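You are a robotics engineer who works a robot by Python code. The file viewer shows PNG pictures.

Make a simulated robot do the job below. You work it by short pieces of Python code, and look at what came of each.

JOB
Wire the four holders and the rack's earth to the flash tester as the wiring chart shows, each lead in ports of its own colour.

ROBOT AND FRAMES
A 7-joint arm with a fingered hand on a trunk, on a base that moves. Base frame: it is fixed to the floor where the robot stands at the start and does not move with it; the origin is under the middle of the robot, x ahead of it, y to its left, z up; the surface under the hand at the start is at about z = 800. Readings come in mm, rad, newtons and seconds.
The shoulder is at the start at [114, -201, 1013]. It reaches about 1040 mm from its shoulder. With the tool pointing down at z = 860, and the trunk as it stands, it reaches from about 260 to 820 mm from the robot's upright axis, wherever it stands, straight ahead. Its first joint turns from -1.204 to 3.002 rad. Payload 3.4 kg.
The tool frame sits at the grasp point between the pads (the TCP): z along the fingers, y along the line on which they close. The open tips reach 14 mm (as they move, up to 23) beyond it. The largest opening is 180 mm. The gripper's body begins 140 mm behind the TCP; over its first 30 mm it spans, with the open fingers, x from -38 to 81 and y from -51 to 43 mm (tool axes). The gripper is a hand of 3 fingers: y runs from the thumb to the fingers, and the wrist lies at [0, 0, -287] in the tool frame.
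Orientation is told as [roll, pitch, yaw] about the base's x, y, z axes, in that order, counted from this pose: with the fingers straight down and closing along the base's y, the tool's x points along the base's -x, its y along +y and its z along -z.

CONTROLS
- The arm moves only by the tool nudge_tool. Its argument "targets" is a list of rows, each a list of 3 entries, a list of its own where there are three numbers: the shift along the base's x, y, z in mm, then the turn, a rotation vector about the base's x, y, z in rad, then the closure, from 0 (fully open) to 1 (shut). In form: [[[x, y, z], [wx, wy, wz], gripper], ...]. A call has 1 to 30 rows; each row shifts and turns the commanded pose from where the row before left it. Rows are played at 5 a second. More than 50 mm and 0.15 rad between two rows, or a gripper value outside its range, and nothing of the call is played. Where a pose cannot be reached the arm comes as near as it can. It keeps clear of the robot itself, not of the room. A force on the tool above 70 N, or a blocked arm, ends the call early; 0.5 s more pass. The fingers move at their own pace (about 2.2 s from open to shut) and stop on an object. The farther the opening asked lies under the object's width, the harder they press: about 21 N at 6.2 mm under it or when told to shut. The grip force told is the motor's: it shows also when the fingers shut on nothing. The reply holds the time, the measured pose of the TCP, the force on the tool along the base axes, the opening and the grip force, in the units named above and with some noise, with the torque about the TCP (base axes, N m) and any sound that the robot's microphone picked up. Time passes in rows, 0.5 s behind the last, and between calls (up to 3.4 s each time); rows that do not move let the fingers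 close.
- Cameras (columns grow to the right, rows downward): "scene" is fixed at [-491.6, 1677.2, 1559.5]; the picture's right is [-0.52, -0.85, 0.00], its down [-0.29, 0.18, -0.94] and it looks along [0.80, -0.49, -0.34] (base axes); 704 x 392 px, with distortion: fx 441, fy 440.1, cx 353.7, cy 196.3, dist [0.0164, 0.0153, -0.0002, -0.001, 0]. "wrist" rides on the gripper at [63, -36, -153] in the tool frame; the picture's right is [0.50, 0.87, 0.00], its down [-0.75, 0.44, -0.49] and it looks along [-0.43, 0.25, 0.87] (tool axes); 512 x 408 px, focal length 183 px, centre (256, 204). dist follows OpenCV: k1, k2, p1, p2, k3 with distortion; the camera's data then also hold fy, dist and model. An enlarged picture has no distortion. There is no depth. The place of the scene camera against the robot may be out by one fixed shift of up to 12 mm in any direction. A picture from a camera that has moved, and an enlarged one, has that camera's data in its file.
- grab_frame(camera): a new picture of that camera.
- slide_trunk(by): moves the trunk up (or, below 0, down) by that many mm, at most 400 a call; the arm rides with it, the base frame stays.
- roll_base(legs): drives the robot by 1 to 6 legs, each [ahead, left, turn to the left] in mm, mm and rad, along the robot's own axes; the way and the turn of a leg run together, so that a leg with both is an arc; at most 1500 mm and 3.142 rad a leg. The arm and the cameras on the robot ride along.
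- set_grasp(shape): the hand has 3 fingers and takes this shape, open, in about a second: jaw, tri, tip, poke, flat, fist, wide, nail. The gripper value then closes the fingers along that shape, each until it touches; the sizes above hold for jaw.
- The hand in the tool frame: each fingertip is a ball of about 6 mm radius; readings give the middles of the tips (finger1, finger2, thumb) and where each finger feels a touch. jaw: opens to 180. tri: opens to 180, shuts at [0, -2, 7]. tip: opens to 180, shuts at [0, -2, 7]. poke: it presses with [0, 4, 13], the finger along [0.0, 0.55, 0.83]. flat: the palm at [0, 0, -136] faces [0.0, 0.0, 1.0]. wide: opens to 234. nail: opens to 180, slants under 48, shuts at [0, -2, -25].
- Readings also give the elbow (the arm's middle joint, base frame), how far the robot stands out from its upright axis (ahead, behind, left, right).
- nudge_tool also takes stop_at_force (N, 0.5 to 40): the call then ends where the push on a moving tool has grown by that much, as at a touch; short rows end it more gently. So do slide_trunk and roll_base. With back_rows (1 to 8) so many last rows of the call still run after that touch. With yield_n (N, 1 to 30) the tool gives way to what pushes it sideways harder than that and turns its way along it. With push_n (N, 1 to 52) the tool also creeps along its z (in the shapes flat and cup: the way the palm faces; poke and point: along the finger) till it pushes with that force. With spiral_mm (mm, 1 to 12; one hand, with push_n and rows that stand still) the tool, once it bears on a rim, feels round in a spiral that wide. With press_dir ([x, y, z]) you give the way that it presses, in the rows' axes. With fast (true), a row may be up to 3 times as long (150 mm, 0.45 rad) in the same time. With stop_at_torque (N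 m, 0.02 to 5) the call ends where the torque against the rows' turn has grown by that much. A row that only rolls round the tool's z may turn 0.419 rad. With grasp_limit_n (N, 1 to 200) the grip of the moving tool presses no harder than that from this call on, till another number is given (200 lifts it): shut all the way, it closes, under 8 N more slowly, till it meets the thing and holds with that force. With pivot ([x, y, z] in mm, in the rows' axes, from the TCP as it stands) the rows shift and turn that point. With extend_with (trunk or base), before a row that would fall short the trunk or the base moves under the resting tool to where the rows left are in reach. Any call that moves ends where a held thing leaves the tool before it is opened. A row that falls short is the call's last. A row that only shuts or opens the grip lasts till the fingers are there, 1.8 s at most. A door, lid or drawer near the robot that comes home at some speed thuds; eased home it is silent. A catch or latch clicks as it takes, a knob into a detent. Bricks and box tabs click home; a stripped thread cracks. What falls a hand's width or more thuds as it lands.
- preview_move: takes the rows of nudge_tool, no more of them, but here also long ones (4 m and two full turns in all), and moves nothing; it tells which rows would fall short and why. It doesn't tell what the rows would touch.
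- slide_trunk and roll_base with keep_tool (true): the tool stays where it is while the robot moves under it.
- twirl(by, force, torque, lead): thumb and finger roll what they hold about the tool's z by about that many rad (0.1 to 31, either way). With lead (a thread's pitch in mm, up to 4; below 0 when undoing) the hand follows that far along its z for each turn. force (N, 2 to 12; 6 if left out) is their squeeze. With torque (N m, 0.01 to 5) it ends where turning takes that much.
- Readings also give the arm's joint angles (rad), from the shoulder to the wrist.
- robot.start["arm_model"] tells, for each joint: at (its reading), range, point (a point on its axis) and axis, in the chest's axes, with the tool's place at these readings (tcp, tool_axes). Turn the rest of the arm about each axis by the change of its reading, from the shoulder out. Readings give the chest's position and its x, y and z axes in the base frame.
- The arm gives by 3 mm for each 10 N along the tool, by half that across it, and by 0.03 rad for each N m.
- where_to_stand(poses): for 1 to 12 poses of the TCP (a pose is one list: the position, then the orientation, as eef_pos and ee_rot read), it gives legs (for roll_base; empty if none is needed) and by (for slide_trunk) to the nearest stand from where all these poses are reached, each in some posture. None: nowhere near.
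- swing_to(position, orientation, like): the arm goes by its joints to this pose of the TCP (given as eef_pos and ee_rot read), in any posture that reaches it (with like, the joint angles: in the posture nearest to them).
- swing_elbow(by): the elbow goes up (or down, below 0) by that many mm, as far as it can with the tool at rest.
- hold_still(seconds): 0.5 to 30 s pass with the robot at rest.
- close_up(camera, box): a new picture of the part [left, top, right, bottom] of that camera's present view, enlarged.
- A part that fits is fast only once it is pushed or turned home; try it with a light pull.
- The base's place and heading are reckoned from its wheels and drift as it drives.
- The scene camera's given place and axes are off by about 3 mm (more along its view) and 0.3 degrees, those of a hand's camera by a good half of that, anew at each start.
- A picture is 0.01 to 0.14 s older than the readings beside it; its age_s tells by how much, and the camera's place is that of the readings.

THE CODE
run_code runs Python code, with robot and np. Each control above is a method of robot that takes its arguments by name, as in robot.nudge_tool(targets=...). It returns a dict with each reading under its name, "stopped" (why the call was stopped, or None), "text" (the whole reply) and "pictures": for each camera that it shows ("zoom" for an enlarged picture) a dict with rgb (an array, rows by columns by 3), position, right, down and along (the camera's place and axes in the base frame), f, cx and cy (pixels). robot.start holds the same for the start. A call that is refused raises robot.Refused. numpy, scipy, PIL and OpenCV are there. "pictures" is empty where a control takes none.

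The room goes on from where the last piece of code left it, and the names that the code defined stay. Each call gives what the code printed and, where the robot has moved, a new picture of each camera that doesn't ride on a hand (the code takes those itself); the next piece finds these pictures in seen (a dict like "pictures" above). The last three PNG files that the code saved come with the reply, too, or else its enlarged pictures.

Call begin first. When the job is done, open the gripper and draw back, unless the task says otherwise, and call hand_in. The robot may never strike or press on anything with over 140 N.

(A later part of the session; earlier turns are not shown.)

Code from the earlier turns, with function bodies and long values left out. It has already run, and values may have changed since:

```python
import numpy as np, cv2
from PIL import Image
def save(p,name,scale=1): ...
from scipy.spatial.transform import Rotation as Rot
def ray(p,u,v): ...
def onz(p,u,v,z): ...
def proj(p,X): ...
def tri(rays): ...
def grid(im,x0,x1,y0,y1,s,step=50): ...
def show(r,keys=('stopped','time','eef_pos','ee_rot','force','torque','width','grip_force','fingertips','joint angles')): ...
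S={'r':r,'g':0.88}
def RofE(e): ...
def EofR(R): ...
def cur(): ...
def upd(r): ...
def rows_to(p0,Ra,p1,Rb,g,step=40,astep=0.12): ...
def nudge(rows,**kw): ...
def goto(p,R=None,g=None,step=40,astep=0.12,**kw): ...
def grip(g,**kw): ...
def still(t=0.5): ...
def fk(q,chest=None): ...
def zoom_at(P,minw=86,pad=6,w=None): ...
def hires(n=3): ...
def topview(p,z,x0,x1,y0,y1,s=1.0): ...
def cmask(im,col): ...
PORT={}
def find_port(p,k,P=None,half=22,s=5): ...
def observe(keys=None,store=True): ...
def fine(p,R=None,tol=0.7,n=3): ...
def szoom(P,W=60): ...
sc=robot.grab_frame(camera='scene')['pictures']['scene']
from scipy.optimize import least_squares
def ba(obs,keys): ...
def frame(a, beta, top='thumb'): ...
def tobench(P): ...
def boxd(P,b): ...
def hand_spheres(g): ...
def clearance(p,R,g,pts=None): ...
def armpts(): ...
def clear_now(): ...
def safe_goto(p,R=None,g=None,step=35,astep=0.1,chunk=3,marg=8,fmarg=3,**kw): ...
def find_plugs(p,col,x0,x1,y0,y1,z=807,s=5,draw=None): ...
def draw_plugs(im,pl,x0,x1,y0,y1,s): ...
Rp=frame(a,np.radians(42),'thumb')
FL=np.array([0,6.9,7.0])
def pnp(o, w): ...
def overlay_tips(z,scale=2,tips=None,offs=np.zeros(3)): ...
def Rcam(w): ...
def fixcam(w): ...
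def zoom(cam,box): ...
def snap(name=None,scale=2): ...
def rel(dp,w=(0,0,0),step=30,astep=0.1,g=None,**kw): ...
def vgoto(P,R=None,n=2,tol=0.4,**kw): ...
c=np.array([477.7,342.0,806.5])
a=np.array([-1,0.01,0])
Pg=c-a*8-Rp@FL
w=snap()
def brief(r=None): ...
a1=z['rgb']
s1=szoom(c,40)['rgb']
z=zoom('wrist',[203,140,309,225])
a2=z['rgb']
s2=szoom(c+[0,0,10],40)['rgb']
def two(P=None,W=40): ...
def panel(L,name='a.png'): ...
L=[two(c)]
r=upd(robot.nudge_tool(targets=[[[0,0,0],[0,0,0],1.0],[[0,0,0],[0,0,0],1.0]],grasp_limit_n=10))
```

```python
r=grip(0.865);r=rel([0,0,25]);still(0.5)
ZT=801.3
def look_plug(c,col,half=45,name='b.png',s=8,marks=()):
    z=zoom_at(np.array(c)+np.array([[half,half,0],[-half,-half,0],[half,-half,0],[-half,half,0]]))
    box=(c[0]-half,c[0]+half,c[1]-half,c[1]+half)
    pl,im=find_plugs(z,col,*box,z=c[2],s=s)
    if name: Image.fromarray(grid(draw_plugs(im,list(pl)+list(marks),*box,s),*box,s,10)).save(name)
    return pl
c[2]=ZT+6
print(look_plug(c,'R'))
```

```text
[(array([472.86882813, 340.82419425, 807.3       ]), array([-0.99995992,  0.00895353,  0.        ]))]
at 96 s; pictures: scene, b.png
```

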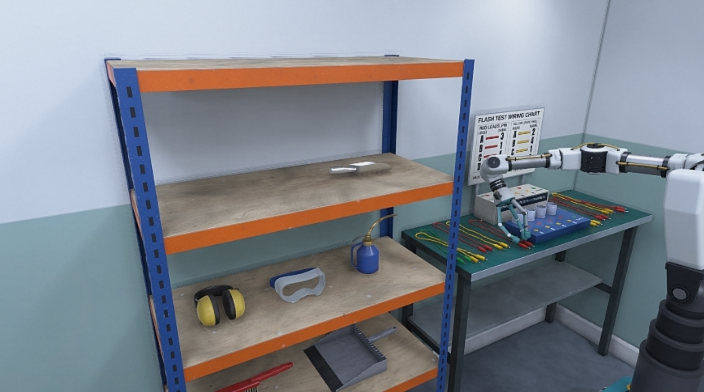

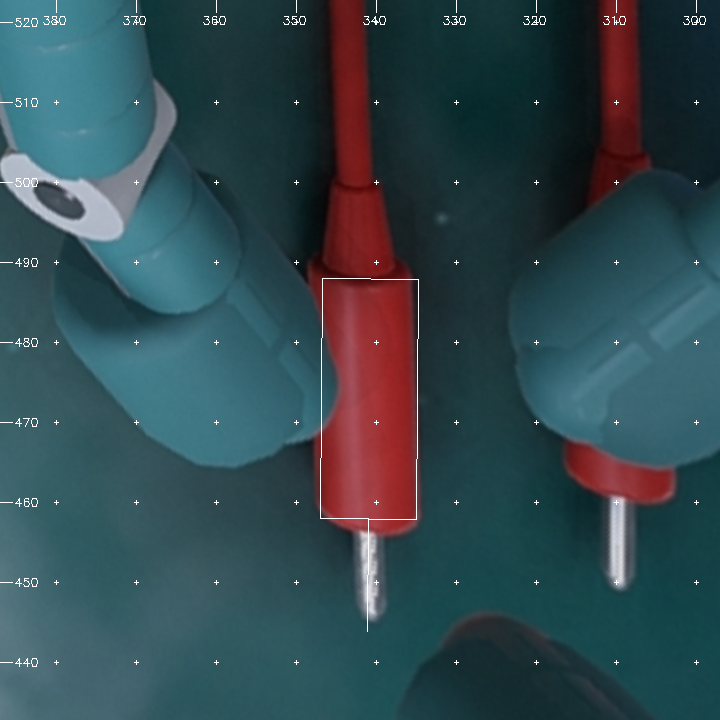

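```python
c=np.array([474.4,341.6,ZT+6]);a=np.array([-1,-0.034,0])
Rp=frame(a,np.radians(42),'thumb')
Pg=c-a*6-Rp@FL
w=vgoto(Pg+[0,0,10],Rp);print(w['tcp']-Pg)
r=rel([0,0,-14],step=1.5,stop_at_force=2.5);brief();print(snap()['tcp']-Pg)
L=[two(c)]
S['g']=1.0
r=upd(robot.nudge_tool(targets=[[[0,0,-1.0],[0,0,0],0.9],[[0,0,-1.0],[0,0,0],0.93],[[0,0,-1.0],[0,0,0],0.96],[[0,0,0],[0,0,0],1.0],[[0,0,0],[0,0,0],1.0]],grasp_limit_n=8));brief();print(snap()['tcp']-Pg)
L.append(two(c))
r=rel([0,0,25],step=5);brief()
L.append(two(c+[0,0,15]))
panel(L)
```

```text
[ 0.58618183 -0.97539194  8.81272998]
STOPPED: stopped in row 7: the force on the tool changed by as much as was asked; the commanded pose now lies on the row's line, as far along as the tool got
time: 99.5 | eef_pos: [479.4, 338.4, 819.2] | ee_rot: [-0.729, 0.004, -1.534] | force: [-0.1, 1.2, 1.5] | torque: [0.03, -0.03, 0.04] | width: 25.2 | grip_force: 0.1 | fingertips: [[15.8, 9.8, 7.6], [-16.2, 8.9, 6.7], [0.4, -18.5, 7.0]] | touch: [[13.9, 11.7, 15.1], [-19.1, 13.0, 9.0], -] | stopped in row 7: the force on the tool changed by as much as was asked; the commanded pose now lies on the row's line, as far along as the tool got
[-0.56526153 -1.73544389  2.84240358]
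time: 101.2 | eef_pos: [478.3, 338.7, 816.4] | ee_rot: [-0.729, 0.002, -1.534] | force: [1.3, 0.5, 4.0] | mean force: [0.84, 0.04, 2.94] | torque: [-0.02, -0.01, -0.02] | width: 10.7 | grip_force: 8.1 | fingertips: [[8.4, 2.0, 6.3], [-7.7, 1.7, 6.0], [0.2, -5.2, 4.7]] | touch: [[4.3, 2.8, 7.3], [-4.7, 2.8, 8.2], [-0.5, -3.0, 6.7]]
[-0.29450056 -2.07327562  1.24889738]
time: 102.8 | eef_pos: [480.7, 339.8, 841.2] | ee_rot: [-0.729, 0.002, -1.534] | force: [0.3, -0.5, -0.7] | torque: [-0.02, -0.01, -0.02] | width: 8.5 | grip_force: 8.2 | fingertips: [[8.4, 2.0, 6.3], [-7.7, 1.7, 6.0], [-0.3, -3.8, 5.4]] | touch: [[5.0, 3.0, 10.0], [-5.0, 3.0, 10.1], -]
at 103 s; pictures: scene, a.png
```

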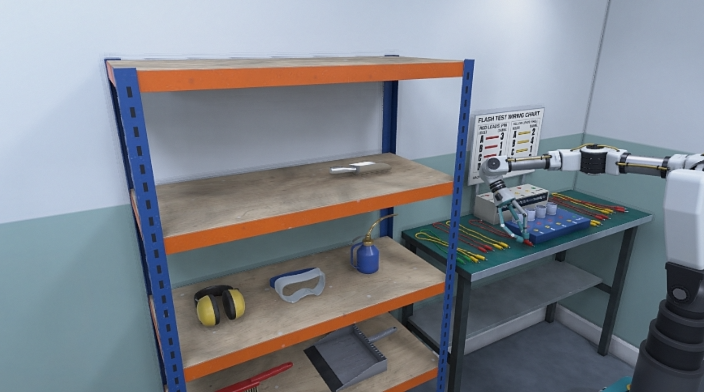

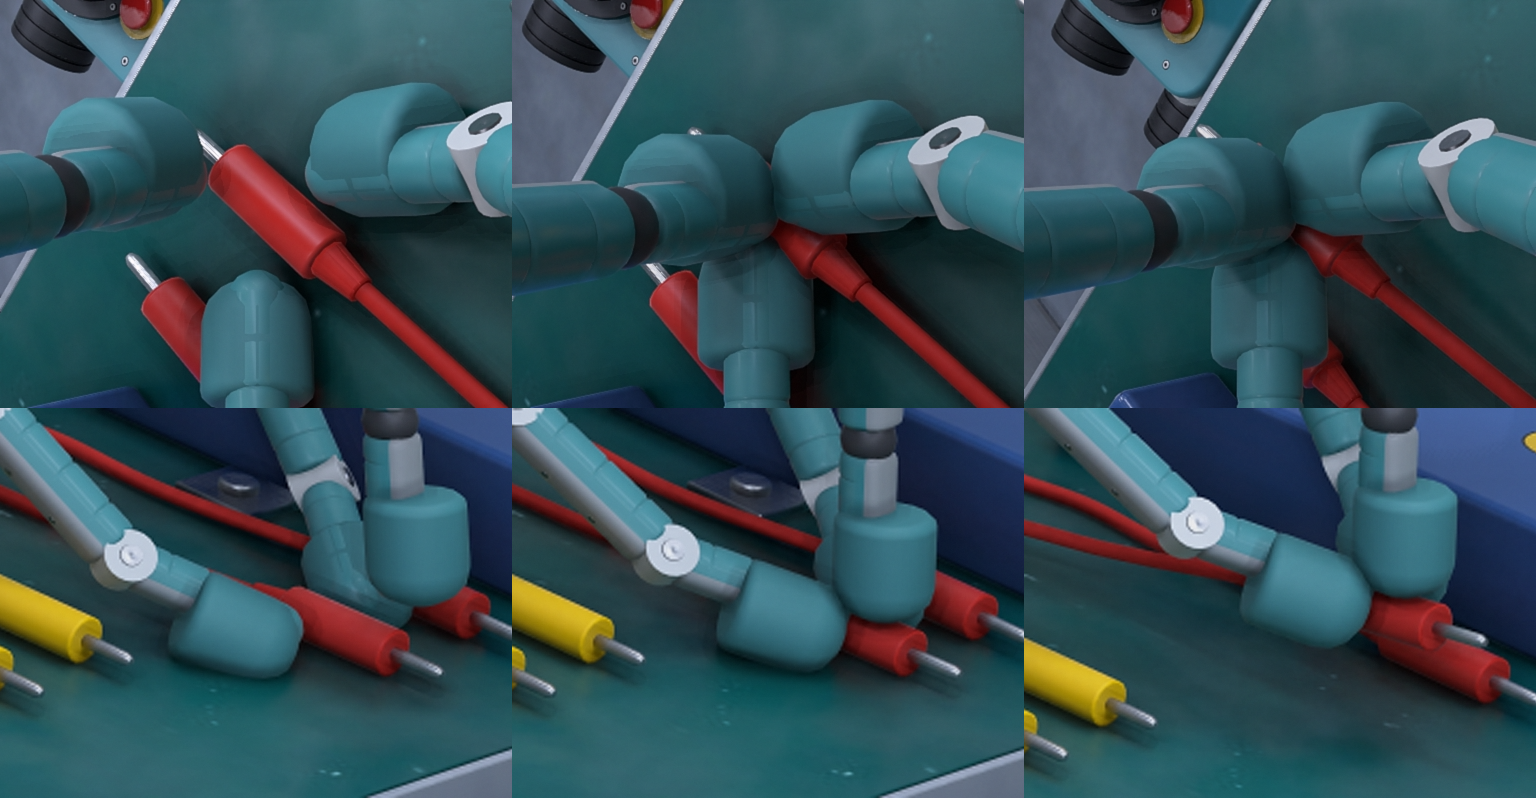

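```python
z=zoom('wrist',[213,150,299,218]);save(z,'a.png',2)
z0=zoom('wrist',[203,140,309,225])
def intool(z,u,v,x=0):
    o,d=ray(z,u,v);o=z['R'].T@(o-z['tcp']);d=z['R'].T@d
    return o+d*(x-o[0])/d[0]
t1=intool(z0,177,127);t2=intool(z0,354,288);print(t1,t2,np.linalg.norm(t1-t2),np.degrees(np.arctan2((t1-t2)[2],-(t1-t2)[1])))
ax=(t1-t2)/np.linalg.norm(t1-t2)
for f in S['r']['fingertips']:
    v=np.array(f)-t1;print('from tip',-(v@ax),'radial',(v-(v@ax)*ax).round(1),np.linalg.norm(v-(v@ax)*ax))
```

```text
[  0.         -19.97157913  33.88248791] [ 0.         22.58930551 -1.66436183] 55.4527495099612 39.868631584414004
from tip 34.54473249812991 radial [ 8.4 -4.5 -5.4] 10.989330529568425
from tip 34.50678649029196 radial [-7.7 -4.8 -5.8] 10.754634361056079
from tip 30.670065001336898 radial [-0.3 -7.4 -8.8] 11.498226038347491
at 103 s; pictures: a.png
```

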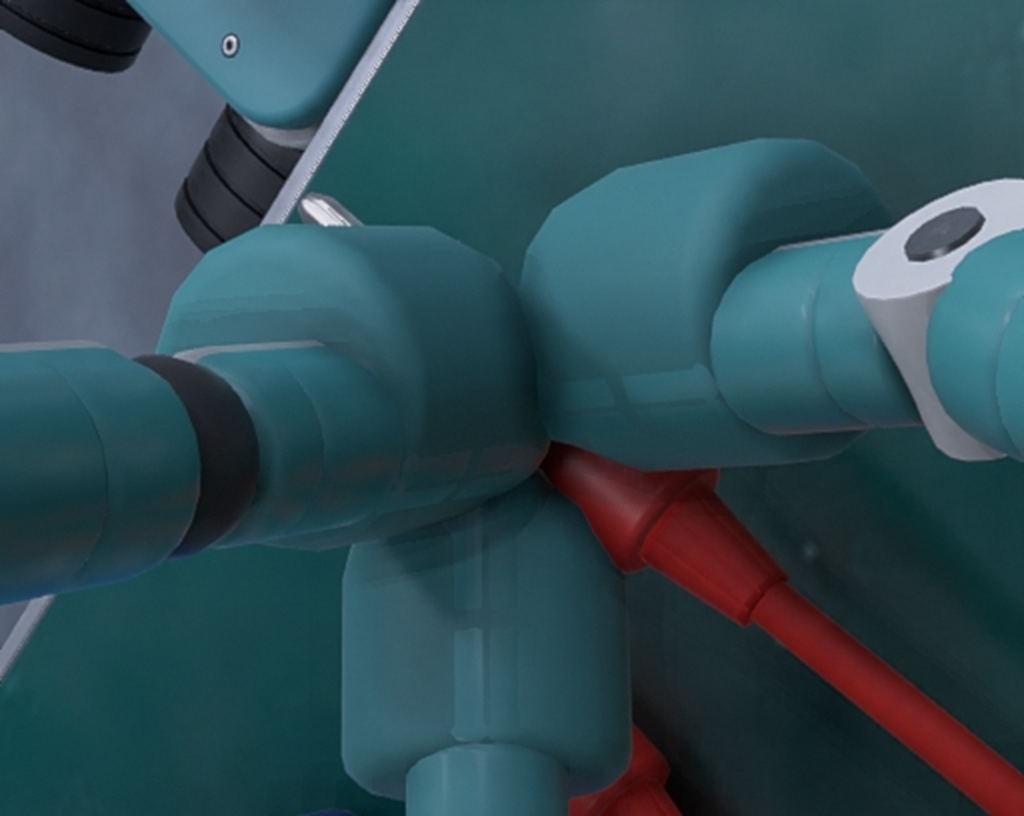

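```python
TIP=np.array([0.7,-19.8,32.3]);AXT=ax.copy()
def ins_frame(axt,psi,top='thumb'):
    az={'thumb':-np.pi/2,'f1':np.pi/6,'f2':5*np.pi/6}[top]
    zt=np.array([0,0,1.]);d=zt-(zt@axt)*axt;d/=np.linalg.norm(d)
    A=np.stack([axt,d,np.cross(axt,d)],1)
    dn=np.array([0,0,-1.]);hd=np.array([np.cos(psi),np.sin(psi),0])
    return np.stack([dn,hd,np.cross(dn,hd)],1)@A.T
Ri=ins_frame(AXT,0.0);print(Ri.round(2))
Ph=PORT['tR2']+[0,0,45]-Ri@TIP;print(Ph,clearance(Ph,Ri,1.0),clearance(Ph-[0,0,59],Ri,1.0))
r=safe_goto([490,335,930]);
r=safe_goto([590,310,1010],frame([-1,0,0],0.0,'thumb'),step=25,astep=0.08);brief();print(clear_now())
save(szoom([600,280,900],120),'b.png',1.5)
r=safe_goto(Ph+[-30,0,30],Ri,step=25,astep=0.08);brief();print(clear_now(),S['r']['joint angles'])
snap('a.png');save(szoom([640,220,900],120),'c.png',1.5)
```

```text
[[ 0.    0.64  0.77]
 [ 1.    0.    0.  ]
 [ 0.    0.77 -0.64]]
[757.2802635  157.37894136 983.71634801] {'finger': (36.0, 'chart'), 'palm': (121.8, 'chart'), 'wrist': (195.4, 'chart'), 'camera': (140.9, 'tester')} {'finger': (-2.7, 'tester'), 'palm': (82.8, 'tester'), 'wrist': (153.3, 'holders'), 'camera': (85.3, 'holders')}
time: 109.4 | eef_pos: [588.7, 309.3, 1009.1] | ee_rot: [0.001, 0.002, -1.571] | force: [-0.1, -0.3, 0.1] | torque: [-0.02, -0.01, 0.01] | width: 8.5 | grip_force: 7.6 | fingertips: [[8.4, 2.0, 6.3], [-7.7, 1.7, 6.0], [-0.3, -3.8, 5.4]] | touch: [[5.8, 3.5, 10.4], [-4.8, 2.8, 9.8], -]
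{'finger': (123.3, 'holders'), 'palm': (167.6, 'chart'), 'wrist': (150.6, 'chart'), 'camera': (240.5, 'chart'), 'forearm': (162.3, 'chart'), 'upperarm': (364.6, 'chart')}
time: 113.3 | eef_pos: [728.3, 155.9, 1013.2] | ee_rot: [0.873, -0.001, -1.575] | force: [0.2, -0.2, -0.3] | torque: [0.02, -0.04, 0.0] | width: 8.5 | grip_force: 8.3 | fingertips: [[8.4, 2.0, 6.3], [-7.7, 1.7, 6.0], [-0.3, -3.8, 5.4]] | touch: [[5.0, 3.0, 9.6], [-5.0, 3.2, 10.4], -]
{'finger': (65.0, 'chart'), 'palm': (150.5, 'chart'), 'wrist': (224.0, 'chart'), 'camera': (174.1, 'holders'), 'forearm': (233.4, 'rwall'), 'upperarm': (240.4, 'rwall')} [1.934, 0.66, -1.963, 1.958, 0.761, -1.14, 1.585]
at 114 s; pictures: scene, b.png, a.png, c.png
```

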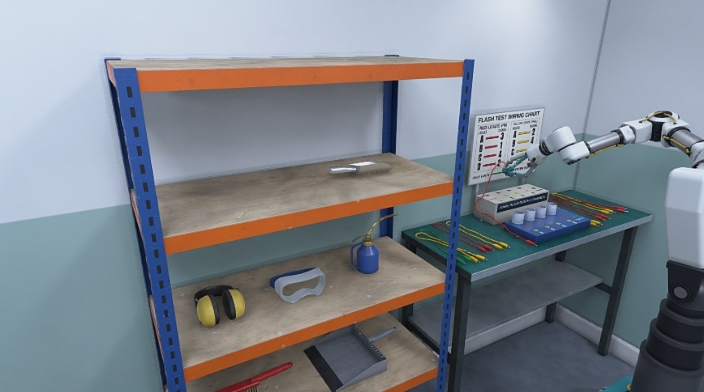

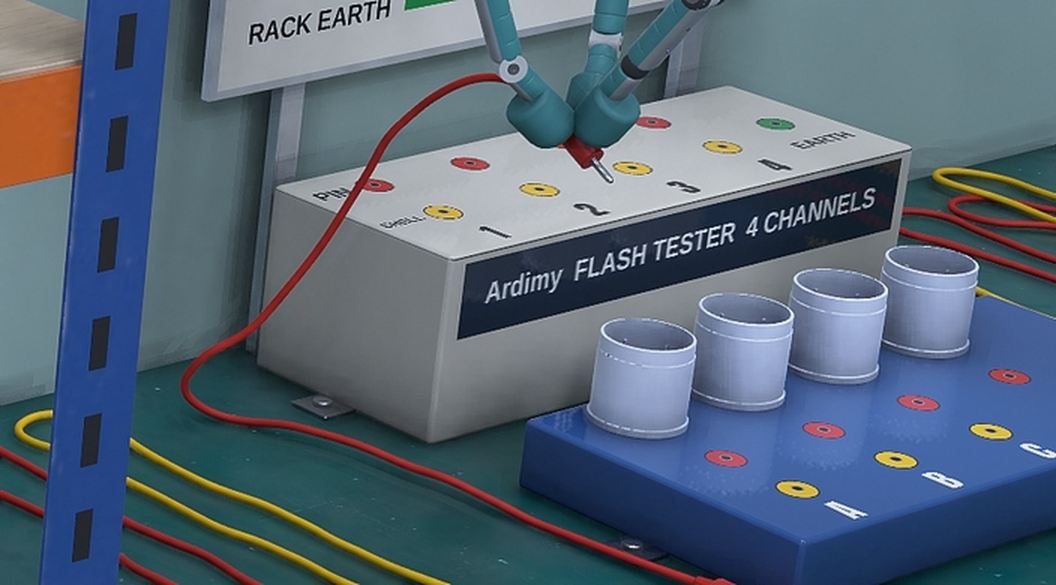

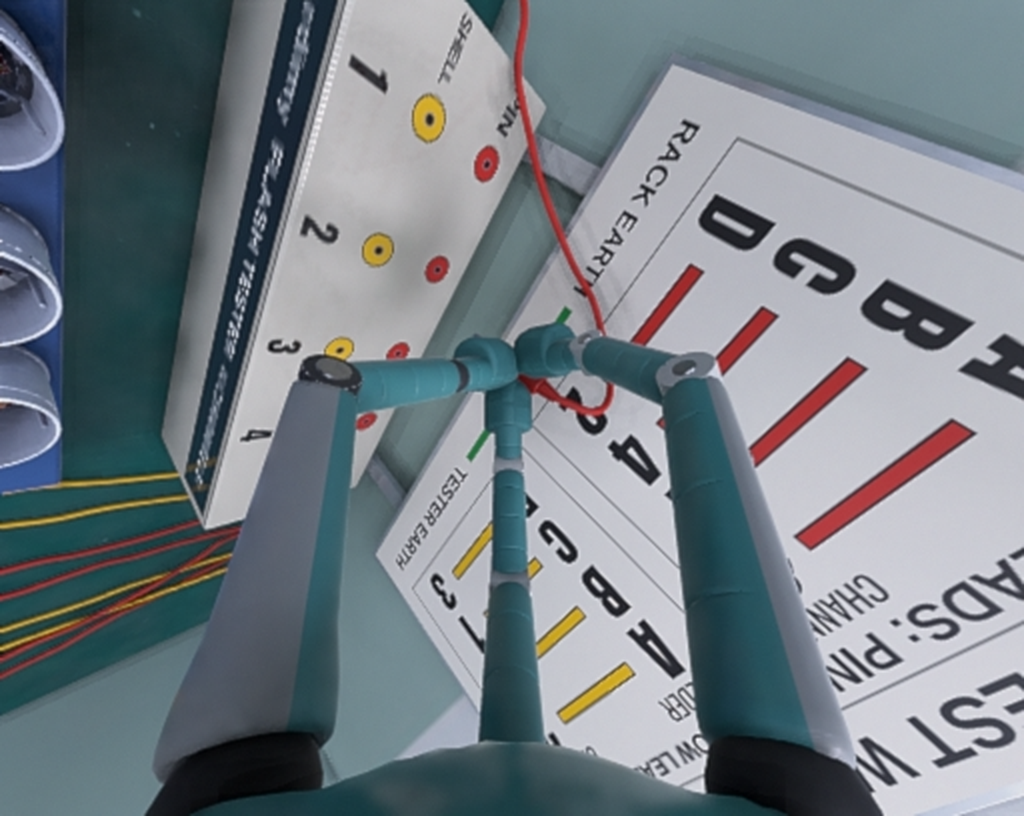

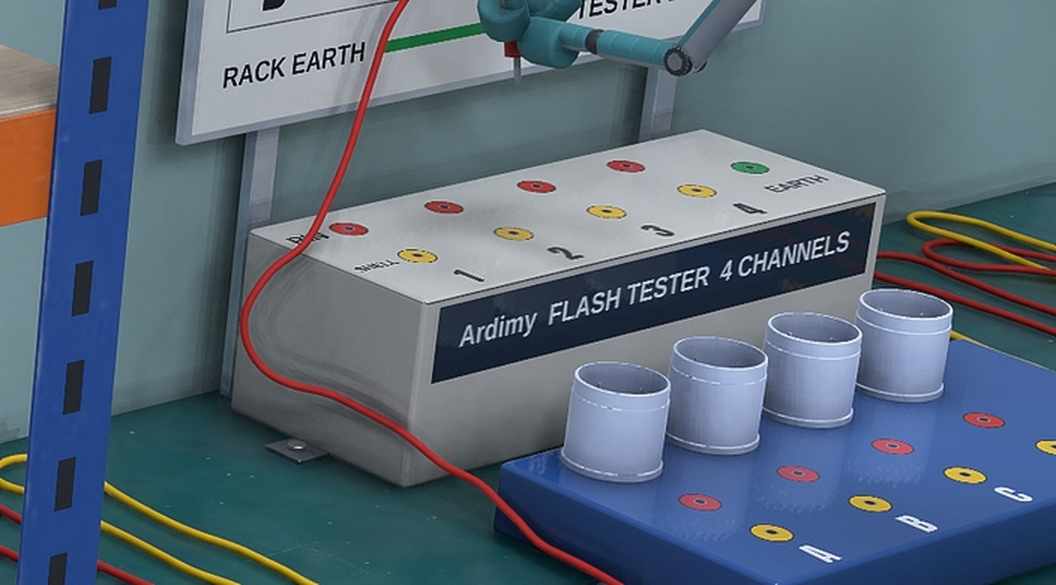

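```python
still(1.0)
w=snap()
zw=zoom('wrist',[213,150,299,218]);save(zw,'a.png',2)
o=observe(['tR1','tR2','tR3','tR4','tY1','tY2','tY3','tY4','tGE']);print({k:(v[0]-PORT[k]).round(1).tolist() for k,v in o.items()});print(pnp(o,w))
zs=szoom(w['tcp']+[0,0,-10],40);save(zs,'b.png',2)
# scene camera offset from ports
zs2=szoom([730,130,900],118)
save(zs2,'c.png',2)
for k in PORT:
    if k[0]=='t':
        b=find_port(zs2,k,half=40,s=4);print(k,None if b is None else (b[0]-PORT[k]).round(1))
```

```text
{'tR1': [-2.4, 2.6, 0.0], 'tR2': [-2.3, 3.2, 0.0], 'tY1': [-2.0, 2.8, 0.0], 'tY2': [-2.1, 3.2, 0.0]}
(array([ 1.11236537e+00, -3.20625543e+00,  1.45360794e+00,  1.30871862e-03,
        5.77026092e-04,  1.27980783e-03]), np.float64(0.2886954453310363))
tY4 [-28.7  11.    0. ]
tR4 [-29.6  11.1   0. ]
tY3 [-27.5   9.    0. ]
tR3 [-28.5   9.    0. ]
tY2 [-26.4   7.    0. ]
tR2 [-27.3   7.2   0. ]
tY1 [-25.1   5.1   0. ]
tR1 [-26.1   5.1   0. ]
tGE [-30.   12.8   0. ]
at 116 s; pictures: scene, a.png, b.png, c.png
```

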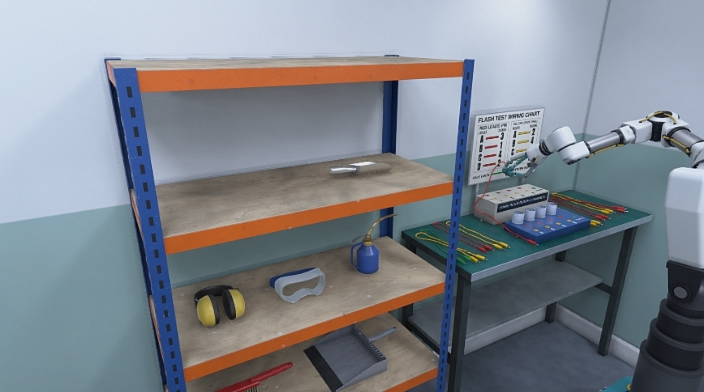

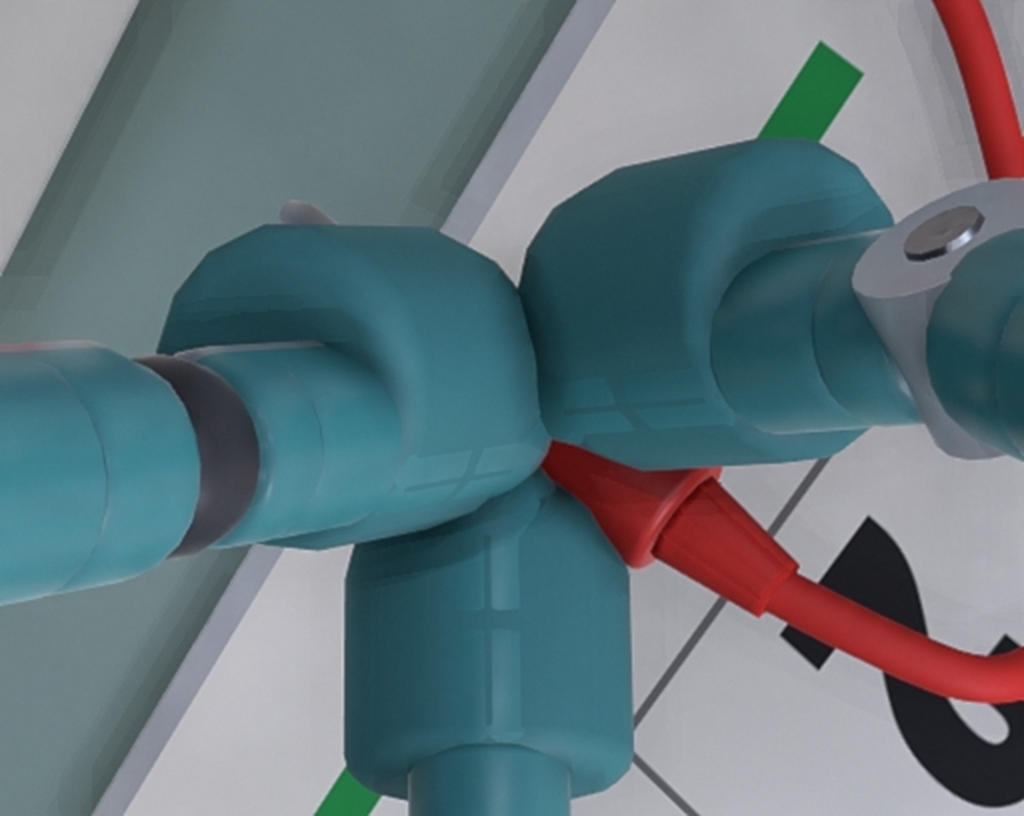

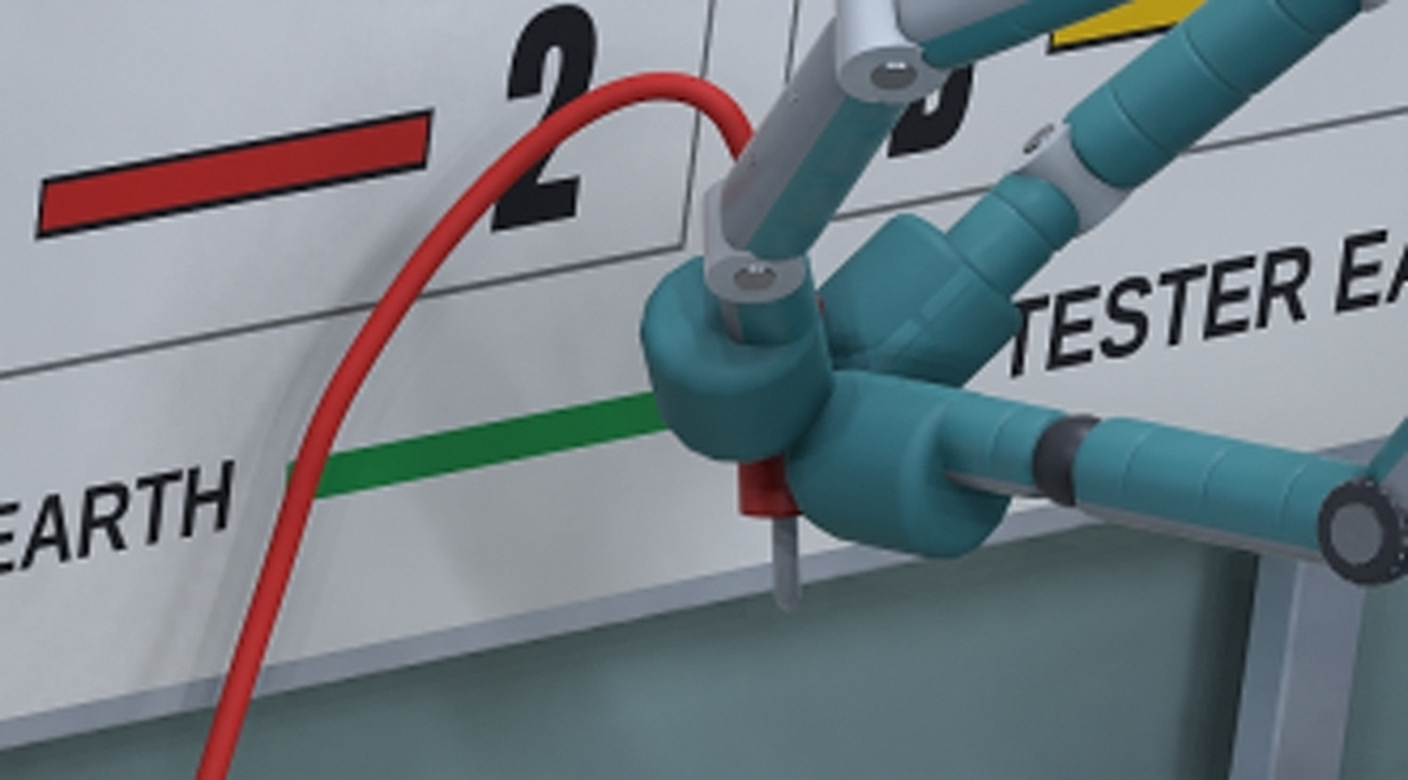

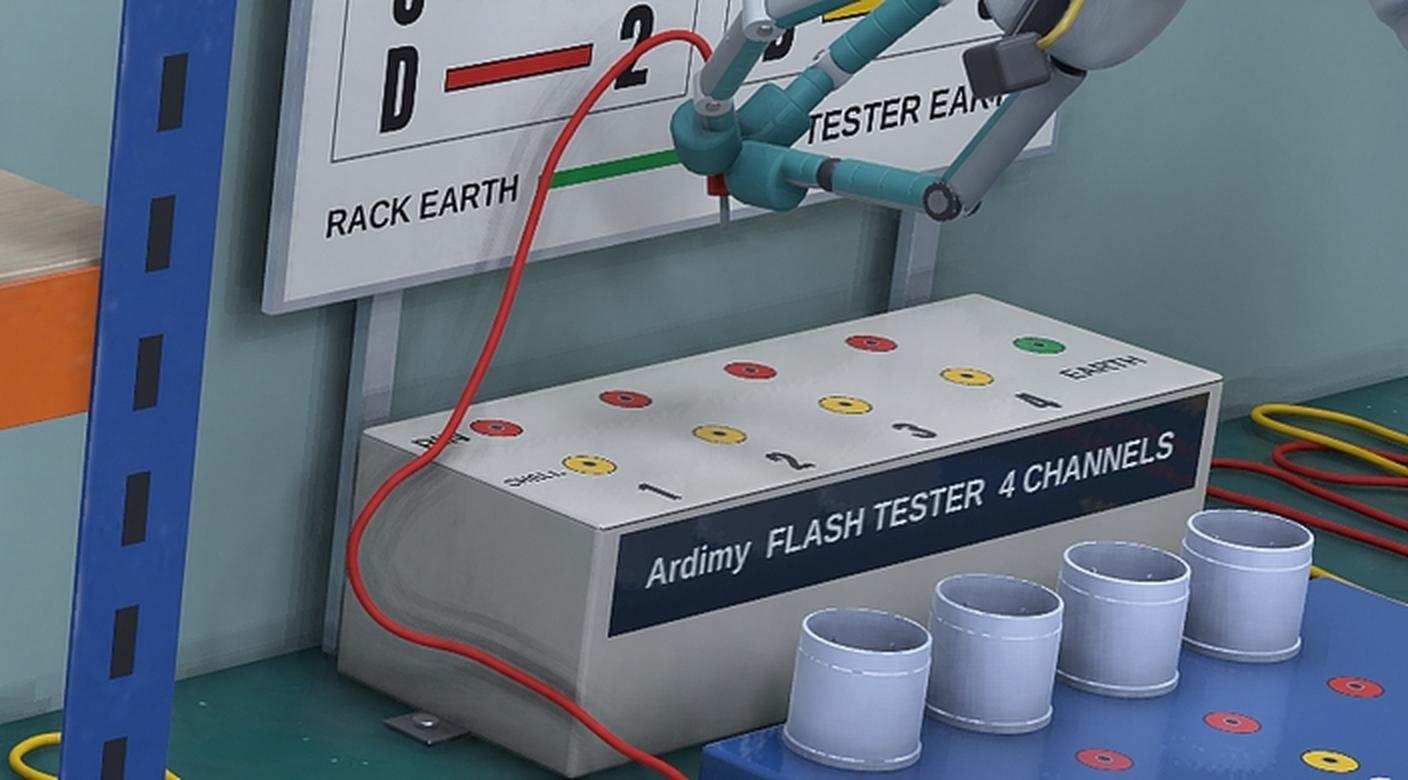

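```python
def applyd(w,d):
    w=dict(w);Rd=Rot.from_rotvec(d[3:]).as_matrix();c0=np.array(w['position'],float)
    w['position']=c0+d[:3]
    for k in ('right','down','along'): w[k]=Rd@np.array(w[k])
    if 'R' in w: w['R']=Rd@w['R'];w['tcp']=w['position']+Rd@(w['tcp']-c0)
    return w
so={}
for P in ([740,190,900],[740,30,900],[520,190,838],[520,30,838]):
    zz=szoom(np.array(P)+[-25,10,0],70)
    for k in PORT:
        b=find_port(zz,k,P=PORT[k]+[-27,8,0],half=24,s=4)
        if b is not None: so[k]=b
print(len(so),sorted(so))
c_=np.array(zz['position'])
def res(d):
    Rd=Rot.from_rotvec(d[3:]).as_matrix();out=[]
    for k,(X,_) in so.items():
        v=X-c_;v=Rd@v/np.linalg.norm(v);out+=list(np.cross(PORT[k]-c_-d[:3],v)/0.1)
    return np.r_[out,d[:3]/10,d[3:]/0.006]
s=least_squares(res,np.zeros(6),x_scale=[1,1,1,.001,.001,.001]);DS=s.x;print(DS,np.sqrt(np.mean(s.fun**2)),np.abs(s.fun).max())
zs_c=applyd(zs,DS)
scc=applyd(sc,DS)
def szoom(P,W=60):
    # the plain scene picture has distortion; aim with it roughly, the enlarged one is exact
    uv=proj(scc,np.array(P,float));x=(uv[0]-sc['cx'])/sc['f'];y=(uv[1]-sc['cy'])/sc['f'];r2=x*x+y*y
    k=1+0.0164*r2+0.0153*r2*r2;uv=np.array([sc['cx']+x*k*sc['f'],sc['cy']+y*k*sc['f']]);H=W*392/704
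    return applyd(zoom('scene',[uv[0]-W/2,uv[1]-H/2,uv[0]+W/2,uv[1]+H/2]),DS)
d,_=pnp(o,w);zw_c=applyd(zw,d)
X,e=tri([ray(zw_c,283/2,205/2),ray(zs_c,789/2,609/2)]);print('tip',X,e,'tool',zw_c['R'].T@(X-zw_c['tcp']))
def plane(z,p1,p2):
    n=np.cross(ray(z,*p1)[1],ray(z,*p2)[1]);return n/np.linalg.norm(n)
n1=plane(zw_c,(283/2,205/2),(780/2,590/2));n2=plane(zs_c,(789/2,609/2),(783/2,515/2))
aa=np.cross(n1,n2);aa/=np.linalg.norm(aa);aa*=-np.sign(aa[2]);print(aa,np.degrees(np.arccos(abs(n1@n2))))
o1,d1=ray(zw_c,780/2,590/2);t=(X-o1)@d1;h_=np.sqrt(54**2-np.linalg.norm(o1+d1*t-X)**2)
for sg in (-1,1): print((X-(o1+d1*(t+sg*h_)))/54)
```

```text
18 ['rGE', 'rRA', 'rRB', 'rRC', 'rRD', 'rYA', 'rYB', 'rYC', 'rYD', 'tGE', 'tR1', 'tR2', 'tR3', 'tR4', 'tY1', 'tY2', 'tY3', 'tY4']
[-3.79029665e+00  1.06817429e+01 -3.84879998e+00 -6.12193195e-03
 -3.43977551e-03  6.82184388e-03] 0.5450396869423741 1.8230354336299115
tip [733.0839581  157.72991209 980.15061925] [0.01848540747350826, 0.0184854074734997] tool [  1.19862703 -22.94796558  24.53072454]
[-0.23588387  0.01155148 -0.97171259] 28.716999794014622
[-0.15041934 -0.02089897 -0.98840136]
[-0.45913275  0.0992707  -0.88280374]
at 116 s; pictures: 313_zoom.png, 314_zoom.png, 315_zoom.png
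```

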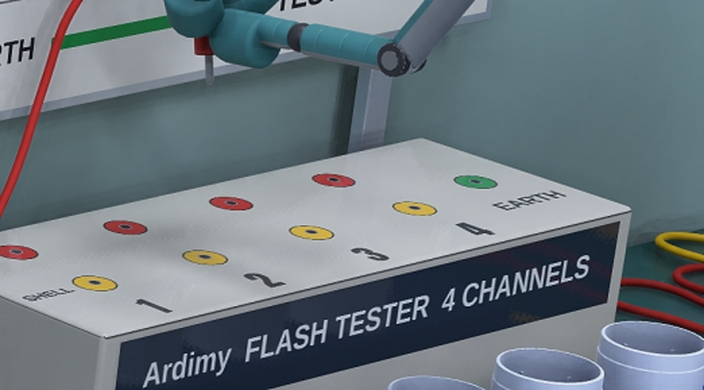

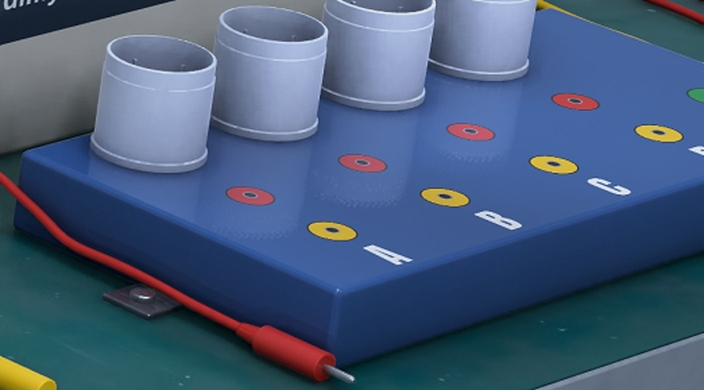

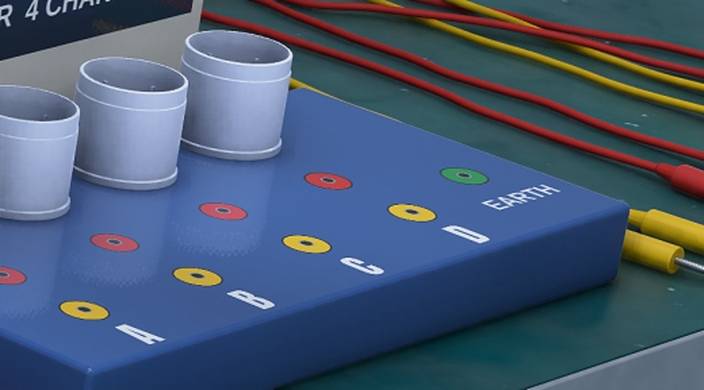

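```python
TIPt=zw_c['R'].T@(X-zw_c['tcp']);AXT=zw_c['R'].T@np.array([-0.19,0,-0.98]);AXT/=np.linalg.norm(AXT);print(AXT)
TK=[k for k in PORT if k[0]=='t'];RK=[k for k in PORT if k[0]=='r']
def wloc(keys):
    w=snap();o=observe(keys,store=False)
    d,e=pnp(o,w) if len(o)>=1 else (np.zeros(6),-1)
    return applyd(w,d),d,(len(o),round(e,2))
Ri=ins_frame(AXT,0.0)
wc=applyd(w,d)
Pt=PORT['tR2']+[0,0,8]-Ri@TIPt
print(clearance(Pt,Ri,1.0),clearance(Pt-[0,0,14],Ri,1.0))
dw=Rot.from_matrix(Ri@wc['R'].T).as_rotvec()
r=rel(Pt+[0,0,20]-wc['tcp'],dw,step=15,astep=0.05);r=rel([0,0,-20],step=8,stop_at_force=3);still(0.6);brief()
wc,d,q=wloc(TK);print(d,q,wc['tcp']+wc['R']@TIPt-PORT['tR2'])
def draw(z,pts,scale=2,col=(0,255,255)):
    im=cv2.resize(np.ascontiguousarray(z['rgb']).astype(np.uint8),None,fx=scale,fy=scale,interpolation=cv2.INTER_CUBIC)
    for P in pts:
        uv=proj(z,P)*scale-0.5;cv2.drawMarker(im,tuple(int(round(x)) for x in uv),col,cv2.MARKER_CROSS,9,1)
    return im
zw=applyd(zoom('wrist',[213,150,299,218]),d);zs=szoom(PORT['tR2']+[0,0,20],30)
tipw=wc['tcp']+wc['R']@TIPt
Image.fromarray(draw(zw,[tipw,PORT['tR2']])).save('a.png');Image.fromarray(draw(zs,[tipw,PORT['tR2']])).save('b.png')
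```

```text
[-0.00156148 -0.87381303  0.48625956]
{'finger': (8.5, 'tester'), 'palm': (81.6, 'tester'), 'wrist': (134.2, 'holders'), 'camera': (74.6, 'holders')} {'finger': (-5.5, 'tester'), 'palm': (69.0, 'tester'), 'wrist': (120.9, 'holders'), 'camera': (60.6, 'holders')}
STOPPED: stopped in row 4: the held thing left the tool; the commanded pose is now the measured one
time: 119.5 | eef_pos: [746.1, 159.1, 962.6] | ee_rot: [0.99, -0.001, -1.57] | force: [-0.5, -0.1, 0.1] | mean force: [-0.05, -0.29, 0.21] | torque: [0.02, -0.01, 0.0] | width: 0.0 | grip_force: 7.9 | fingertips: [[4.8, 3.0, 6.4], [-4.2, 2.4, 6.9], [0.0, -3.8, 7.4]]
[ 9.09622790e-01 -3.32153708e+00  1.51669769e+00 -3.86077306e-04
 -5.94784457e-04 -3.14033193e-04] (4, np.float64(0.27)) [-13.3750244    0.5265043   28.30660546]
at 119 s; pictures: scene, a.png, b.png
```

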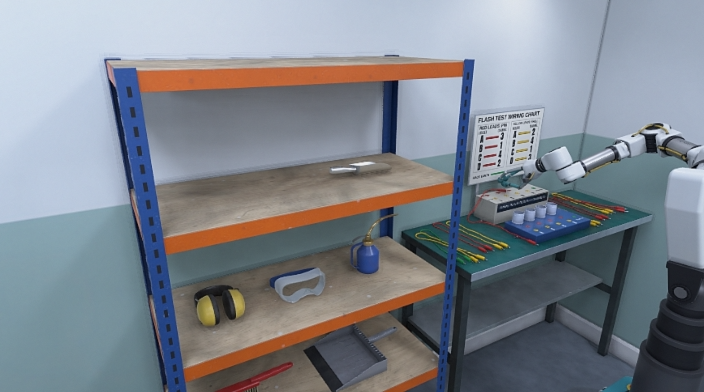

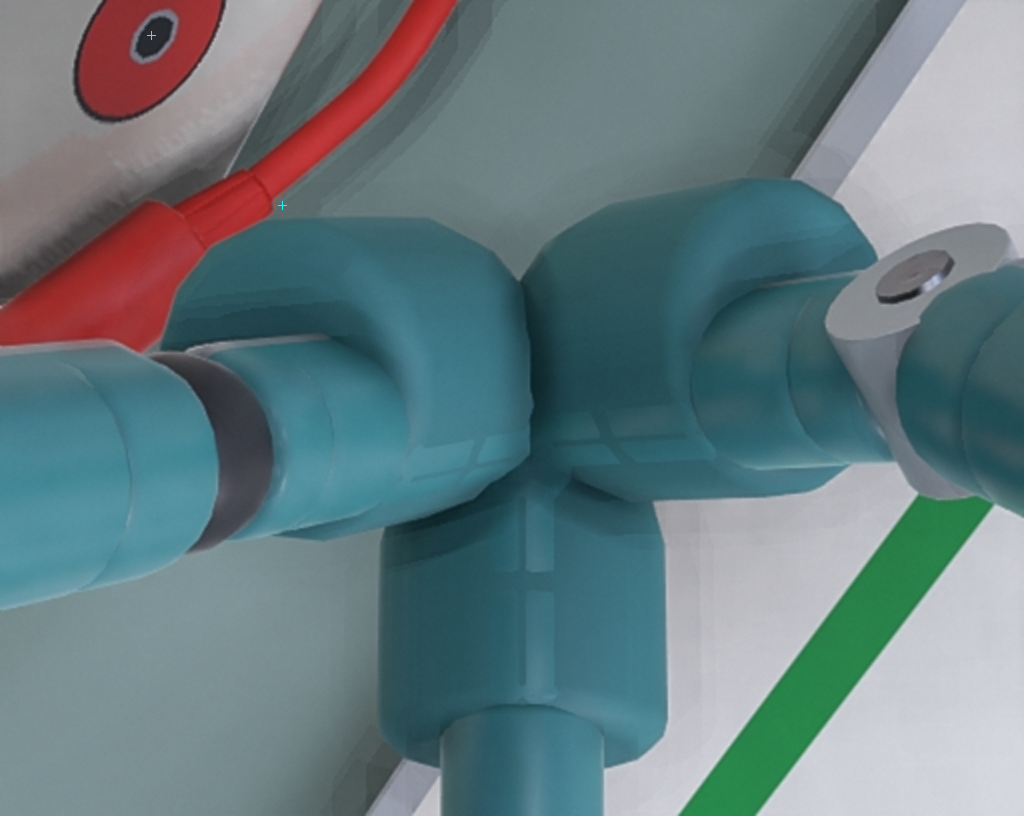

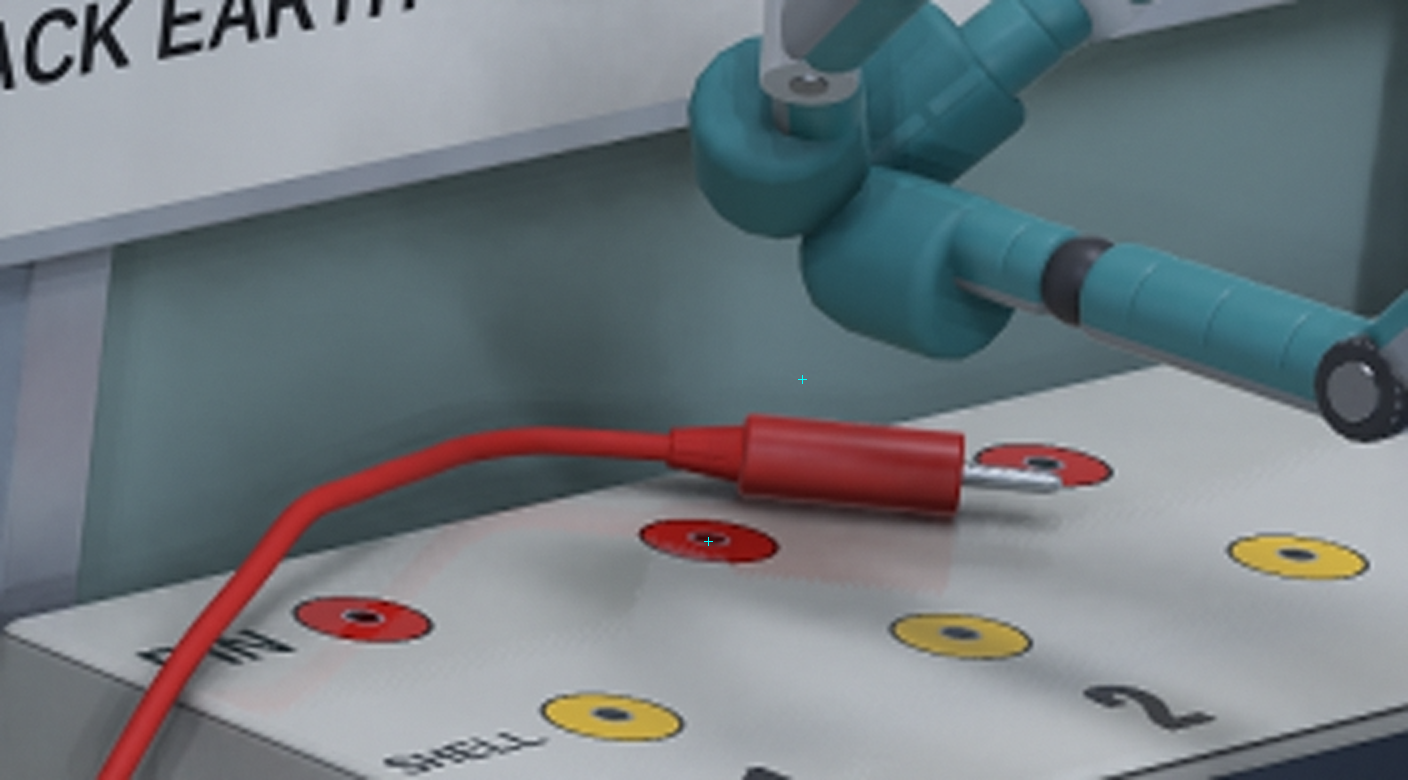

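```python
r=rel([-30,0,40]);
r=safe_goto([660,170,1000],frame([-1,0,0],np.radians(-15),'thumb'),g=0.6);still(0.5);print(clear_now())
def hires(n=3):
    w=snap();k=n
    xs=np.linspace(0,512,n+1);ys=np.linspace(0,408,n+1)
    out=dict(w);out['f']=w['f']*k;out['cx']=256*k;out['cy']=204*k
    img=np.zeros((408*k,512*k,3),np.uint8)
    for i in range(n):
        for j in range(n):
            z=zoom('wrist',[max(0,xs[i]-2),max(0,ys[j]-2),min(512,xs[i+1]+2),min(408,ys[j+1]+2)])
            u0,u1=int(xs[i]*k),int(xs[i+1]*k);v0,v1=int(ys[j]*k),int(ys[j+1]*k)
            U,V=np.meshgrid(np.arange(u0,u1)+0.5,np.arange(v0,v1)+0.5)
            D=np.array(w['along'])+((U-out['cx'])/out['f'])[...,None]*np.array(w['right'])+((V-out['cy'])/out['f'])[...,None]*np.array(w['down'])
            uv=(proj(z,np.array(z['position'])+D*100)-0.5).astype(np.float32)
            img[v0:v1,u0:u1]=cv2.remap(np.ascontiguousarray(z['rgb']).astype(np.uint8),uv[...,0],uv[...,1],cv2.INTER_LINEAR,borderMode=cv2.BORDER_REPLICATE)
    out['rgb']=img
    return out
def tv(h,z,x0,x1,y0,y1,s,name='a.png',step=50,pl=()):
    Image.fromarray(grid(draw_plugs(topview(h,z,x0,x1,y0,y1,s),pl,x0,x1,y0,y1,s),x0,x1,y0,y1,s,step)).save(name)
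h=hires(3);ZTT=PORT['tR2'][2];ZR=PORT['rRA'][2];print(ZTT,ZR)
tv(h,ZTT+6,640,850,40,340,4,step=20)
print(find_plugs(h,'R',640,850,40,340,z=ZTT+6)[0])
save(szoom([640,220,860],130),'b.png',1.5)
```

```text
{'finger': (99.0, 'holders'), 'palm': (136.0, 'chart'), 'wrist': (147.6, 'chart'), 'camera': (200.3, 'chart'), 'forearm': (158.8, 'chart'), 'upperarm': (292.1, 'rwall')}
902.8142731760073 839.0073319789295
[(array([772.51082812, 133.64669856, 908.81427318]), array([-0.75218868, -0.65894779,  0.        ]))]
at 124 s; pictures: scene, a.png, b.png
```

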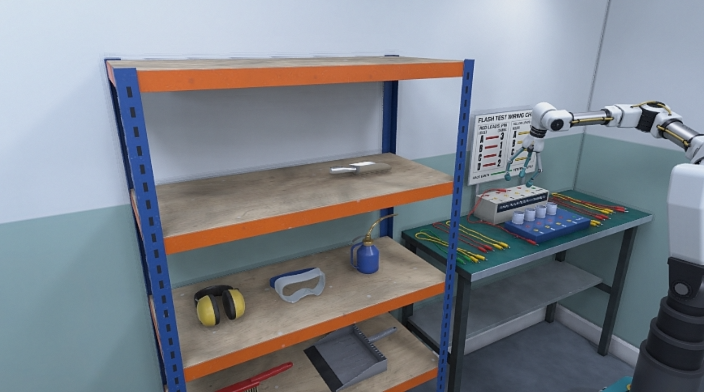

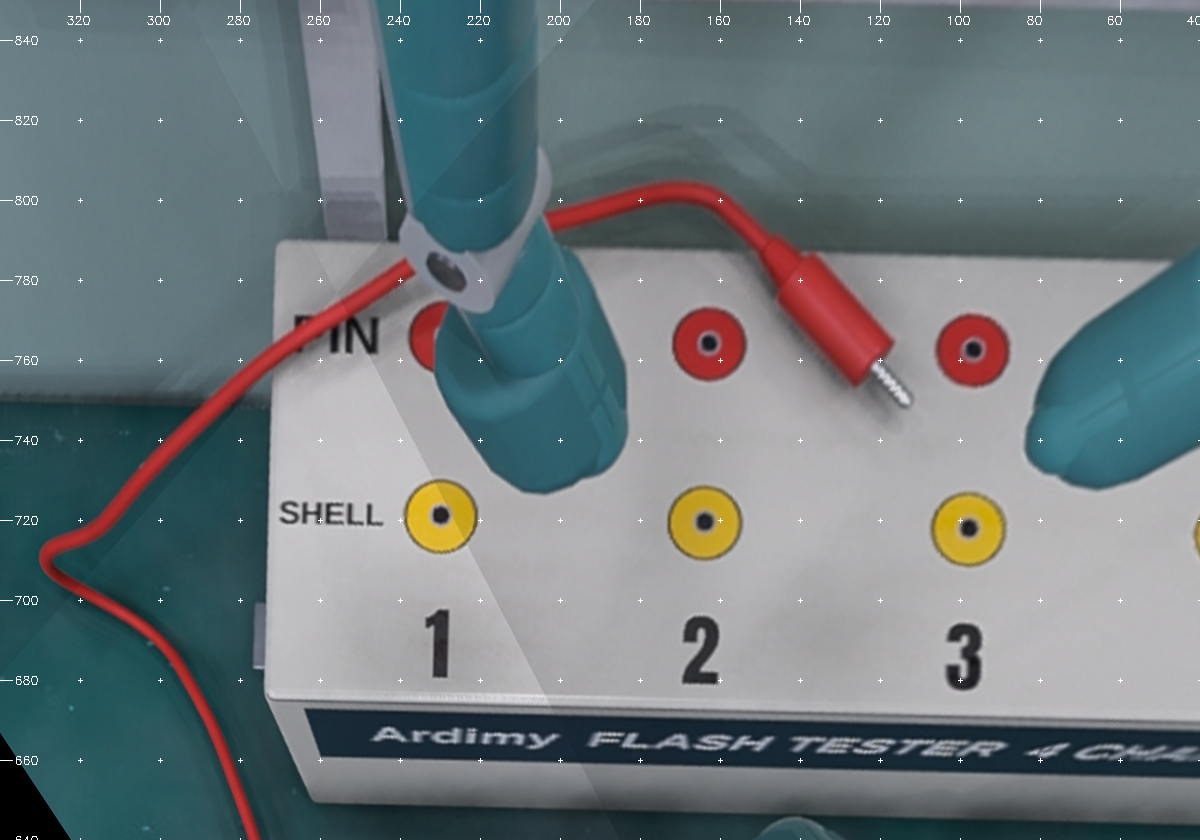

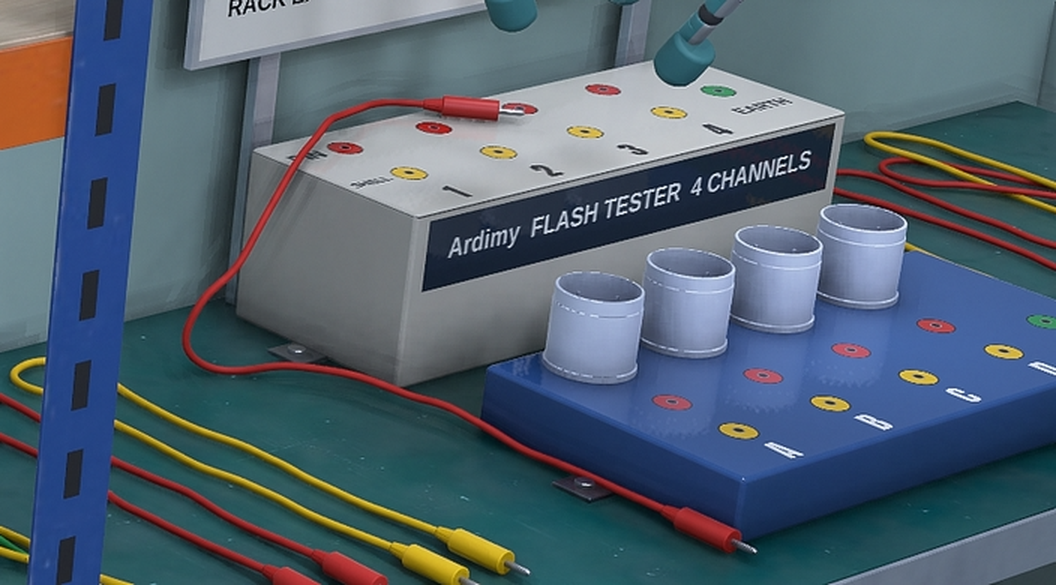

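```python
c=np.array([772.5,133.6,ZTT+6.5]);a=np.array([-0.752,-0.659,0])
for top in ['thumb','f1']:
    Rp=frame(-a,np.radians(52),top);Pg=c+a*6-Rp@FL if top=='thumb' else None
    print(top,EofR(Rp))
def FLof(top,y=6.9):
    az={'thumb':-np.pi/2,'f1':np.pi/6,'f2':5*np.pi/6}[top];return np.array([-y*np.cos(az),-y*np.sin(az),7.])
top='thumb';Rp=frame(-a,np.radians(52),top);Pg=c+a*6-Rp@FLof(top);print(Pg,clearance(Pg,Rp,0.865))
print(S['r']['joint angles'],EofR(cur()[1]))
top='f1';Rp=frame(-a,np.radians(52),top);Pg=c+a*6-Rp@FLof(top);print(Pg,clearance(Pg,Rp,0.865))
p0,Ra=cur();print(Rot.from_matrix(Rp@Ra.T).as_rotvec())
print(robot.preview_move(targets=rows_to(p0,Ra,Pg+[0,0,30],Rp,0.85,200,0.4))['text'])
```

```text
thumb [-0.90757121  0.          2.29037898]
f1 [ 0.56929249  0.75109196 -1.66871382]
[767.03435313 128.81029084 919.0611777 ] {'finger': (1.0, 'tester'), 'palm': (66.6, 'tester'), 'wrist': (131.1, 'chart'), 'camera': (39.8, 'chart')}
[1.96, 0.515, -1.772, 1.663, 1.595, -1.396, 1.133] [ 0.256 -0.004 -1.568]
[767.03435313 128.81029084 919.0611777 ] {'finger': (1.0, 'tester'), 'palm': (66.6, 'tester'), 'wrist': (131.1, 'chart'), 'camera': (122.6, 'tester')}
[ 0.73476581 -0.3344153  -0.21225937]
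every row is in reach
fingertips at the last pose, as now bent (base frame): [[791.0, 151.0, 978.0], [786.0, 97.0, 928.0], [738.0, 152.0, 928.0]]
at 124 s; pictures: scene
```

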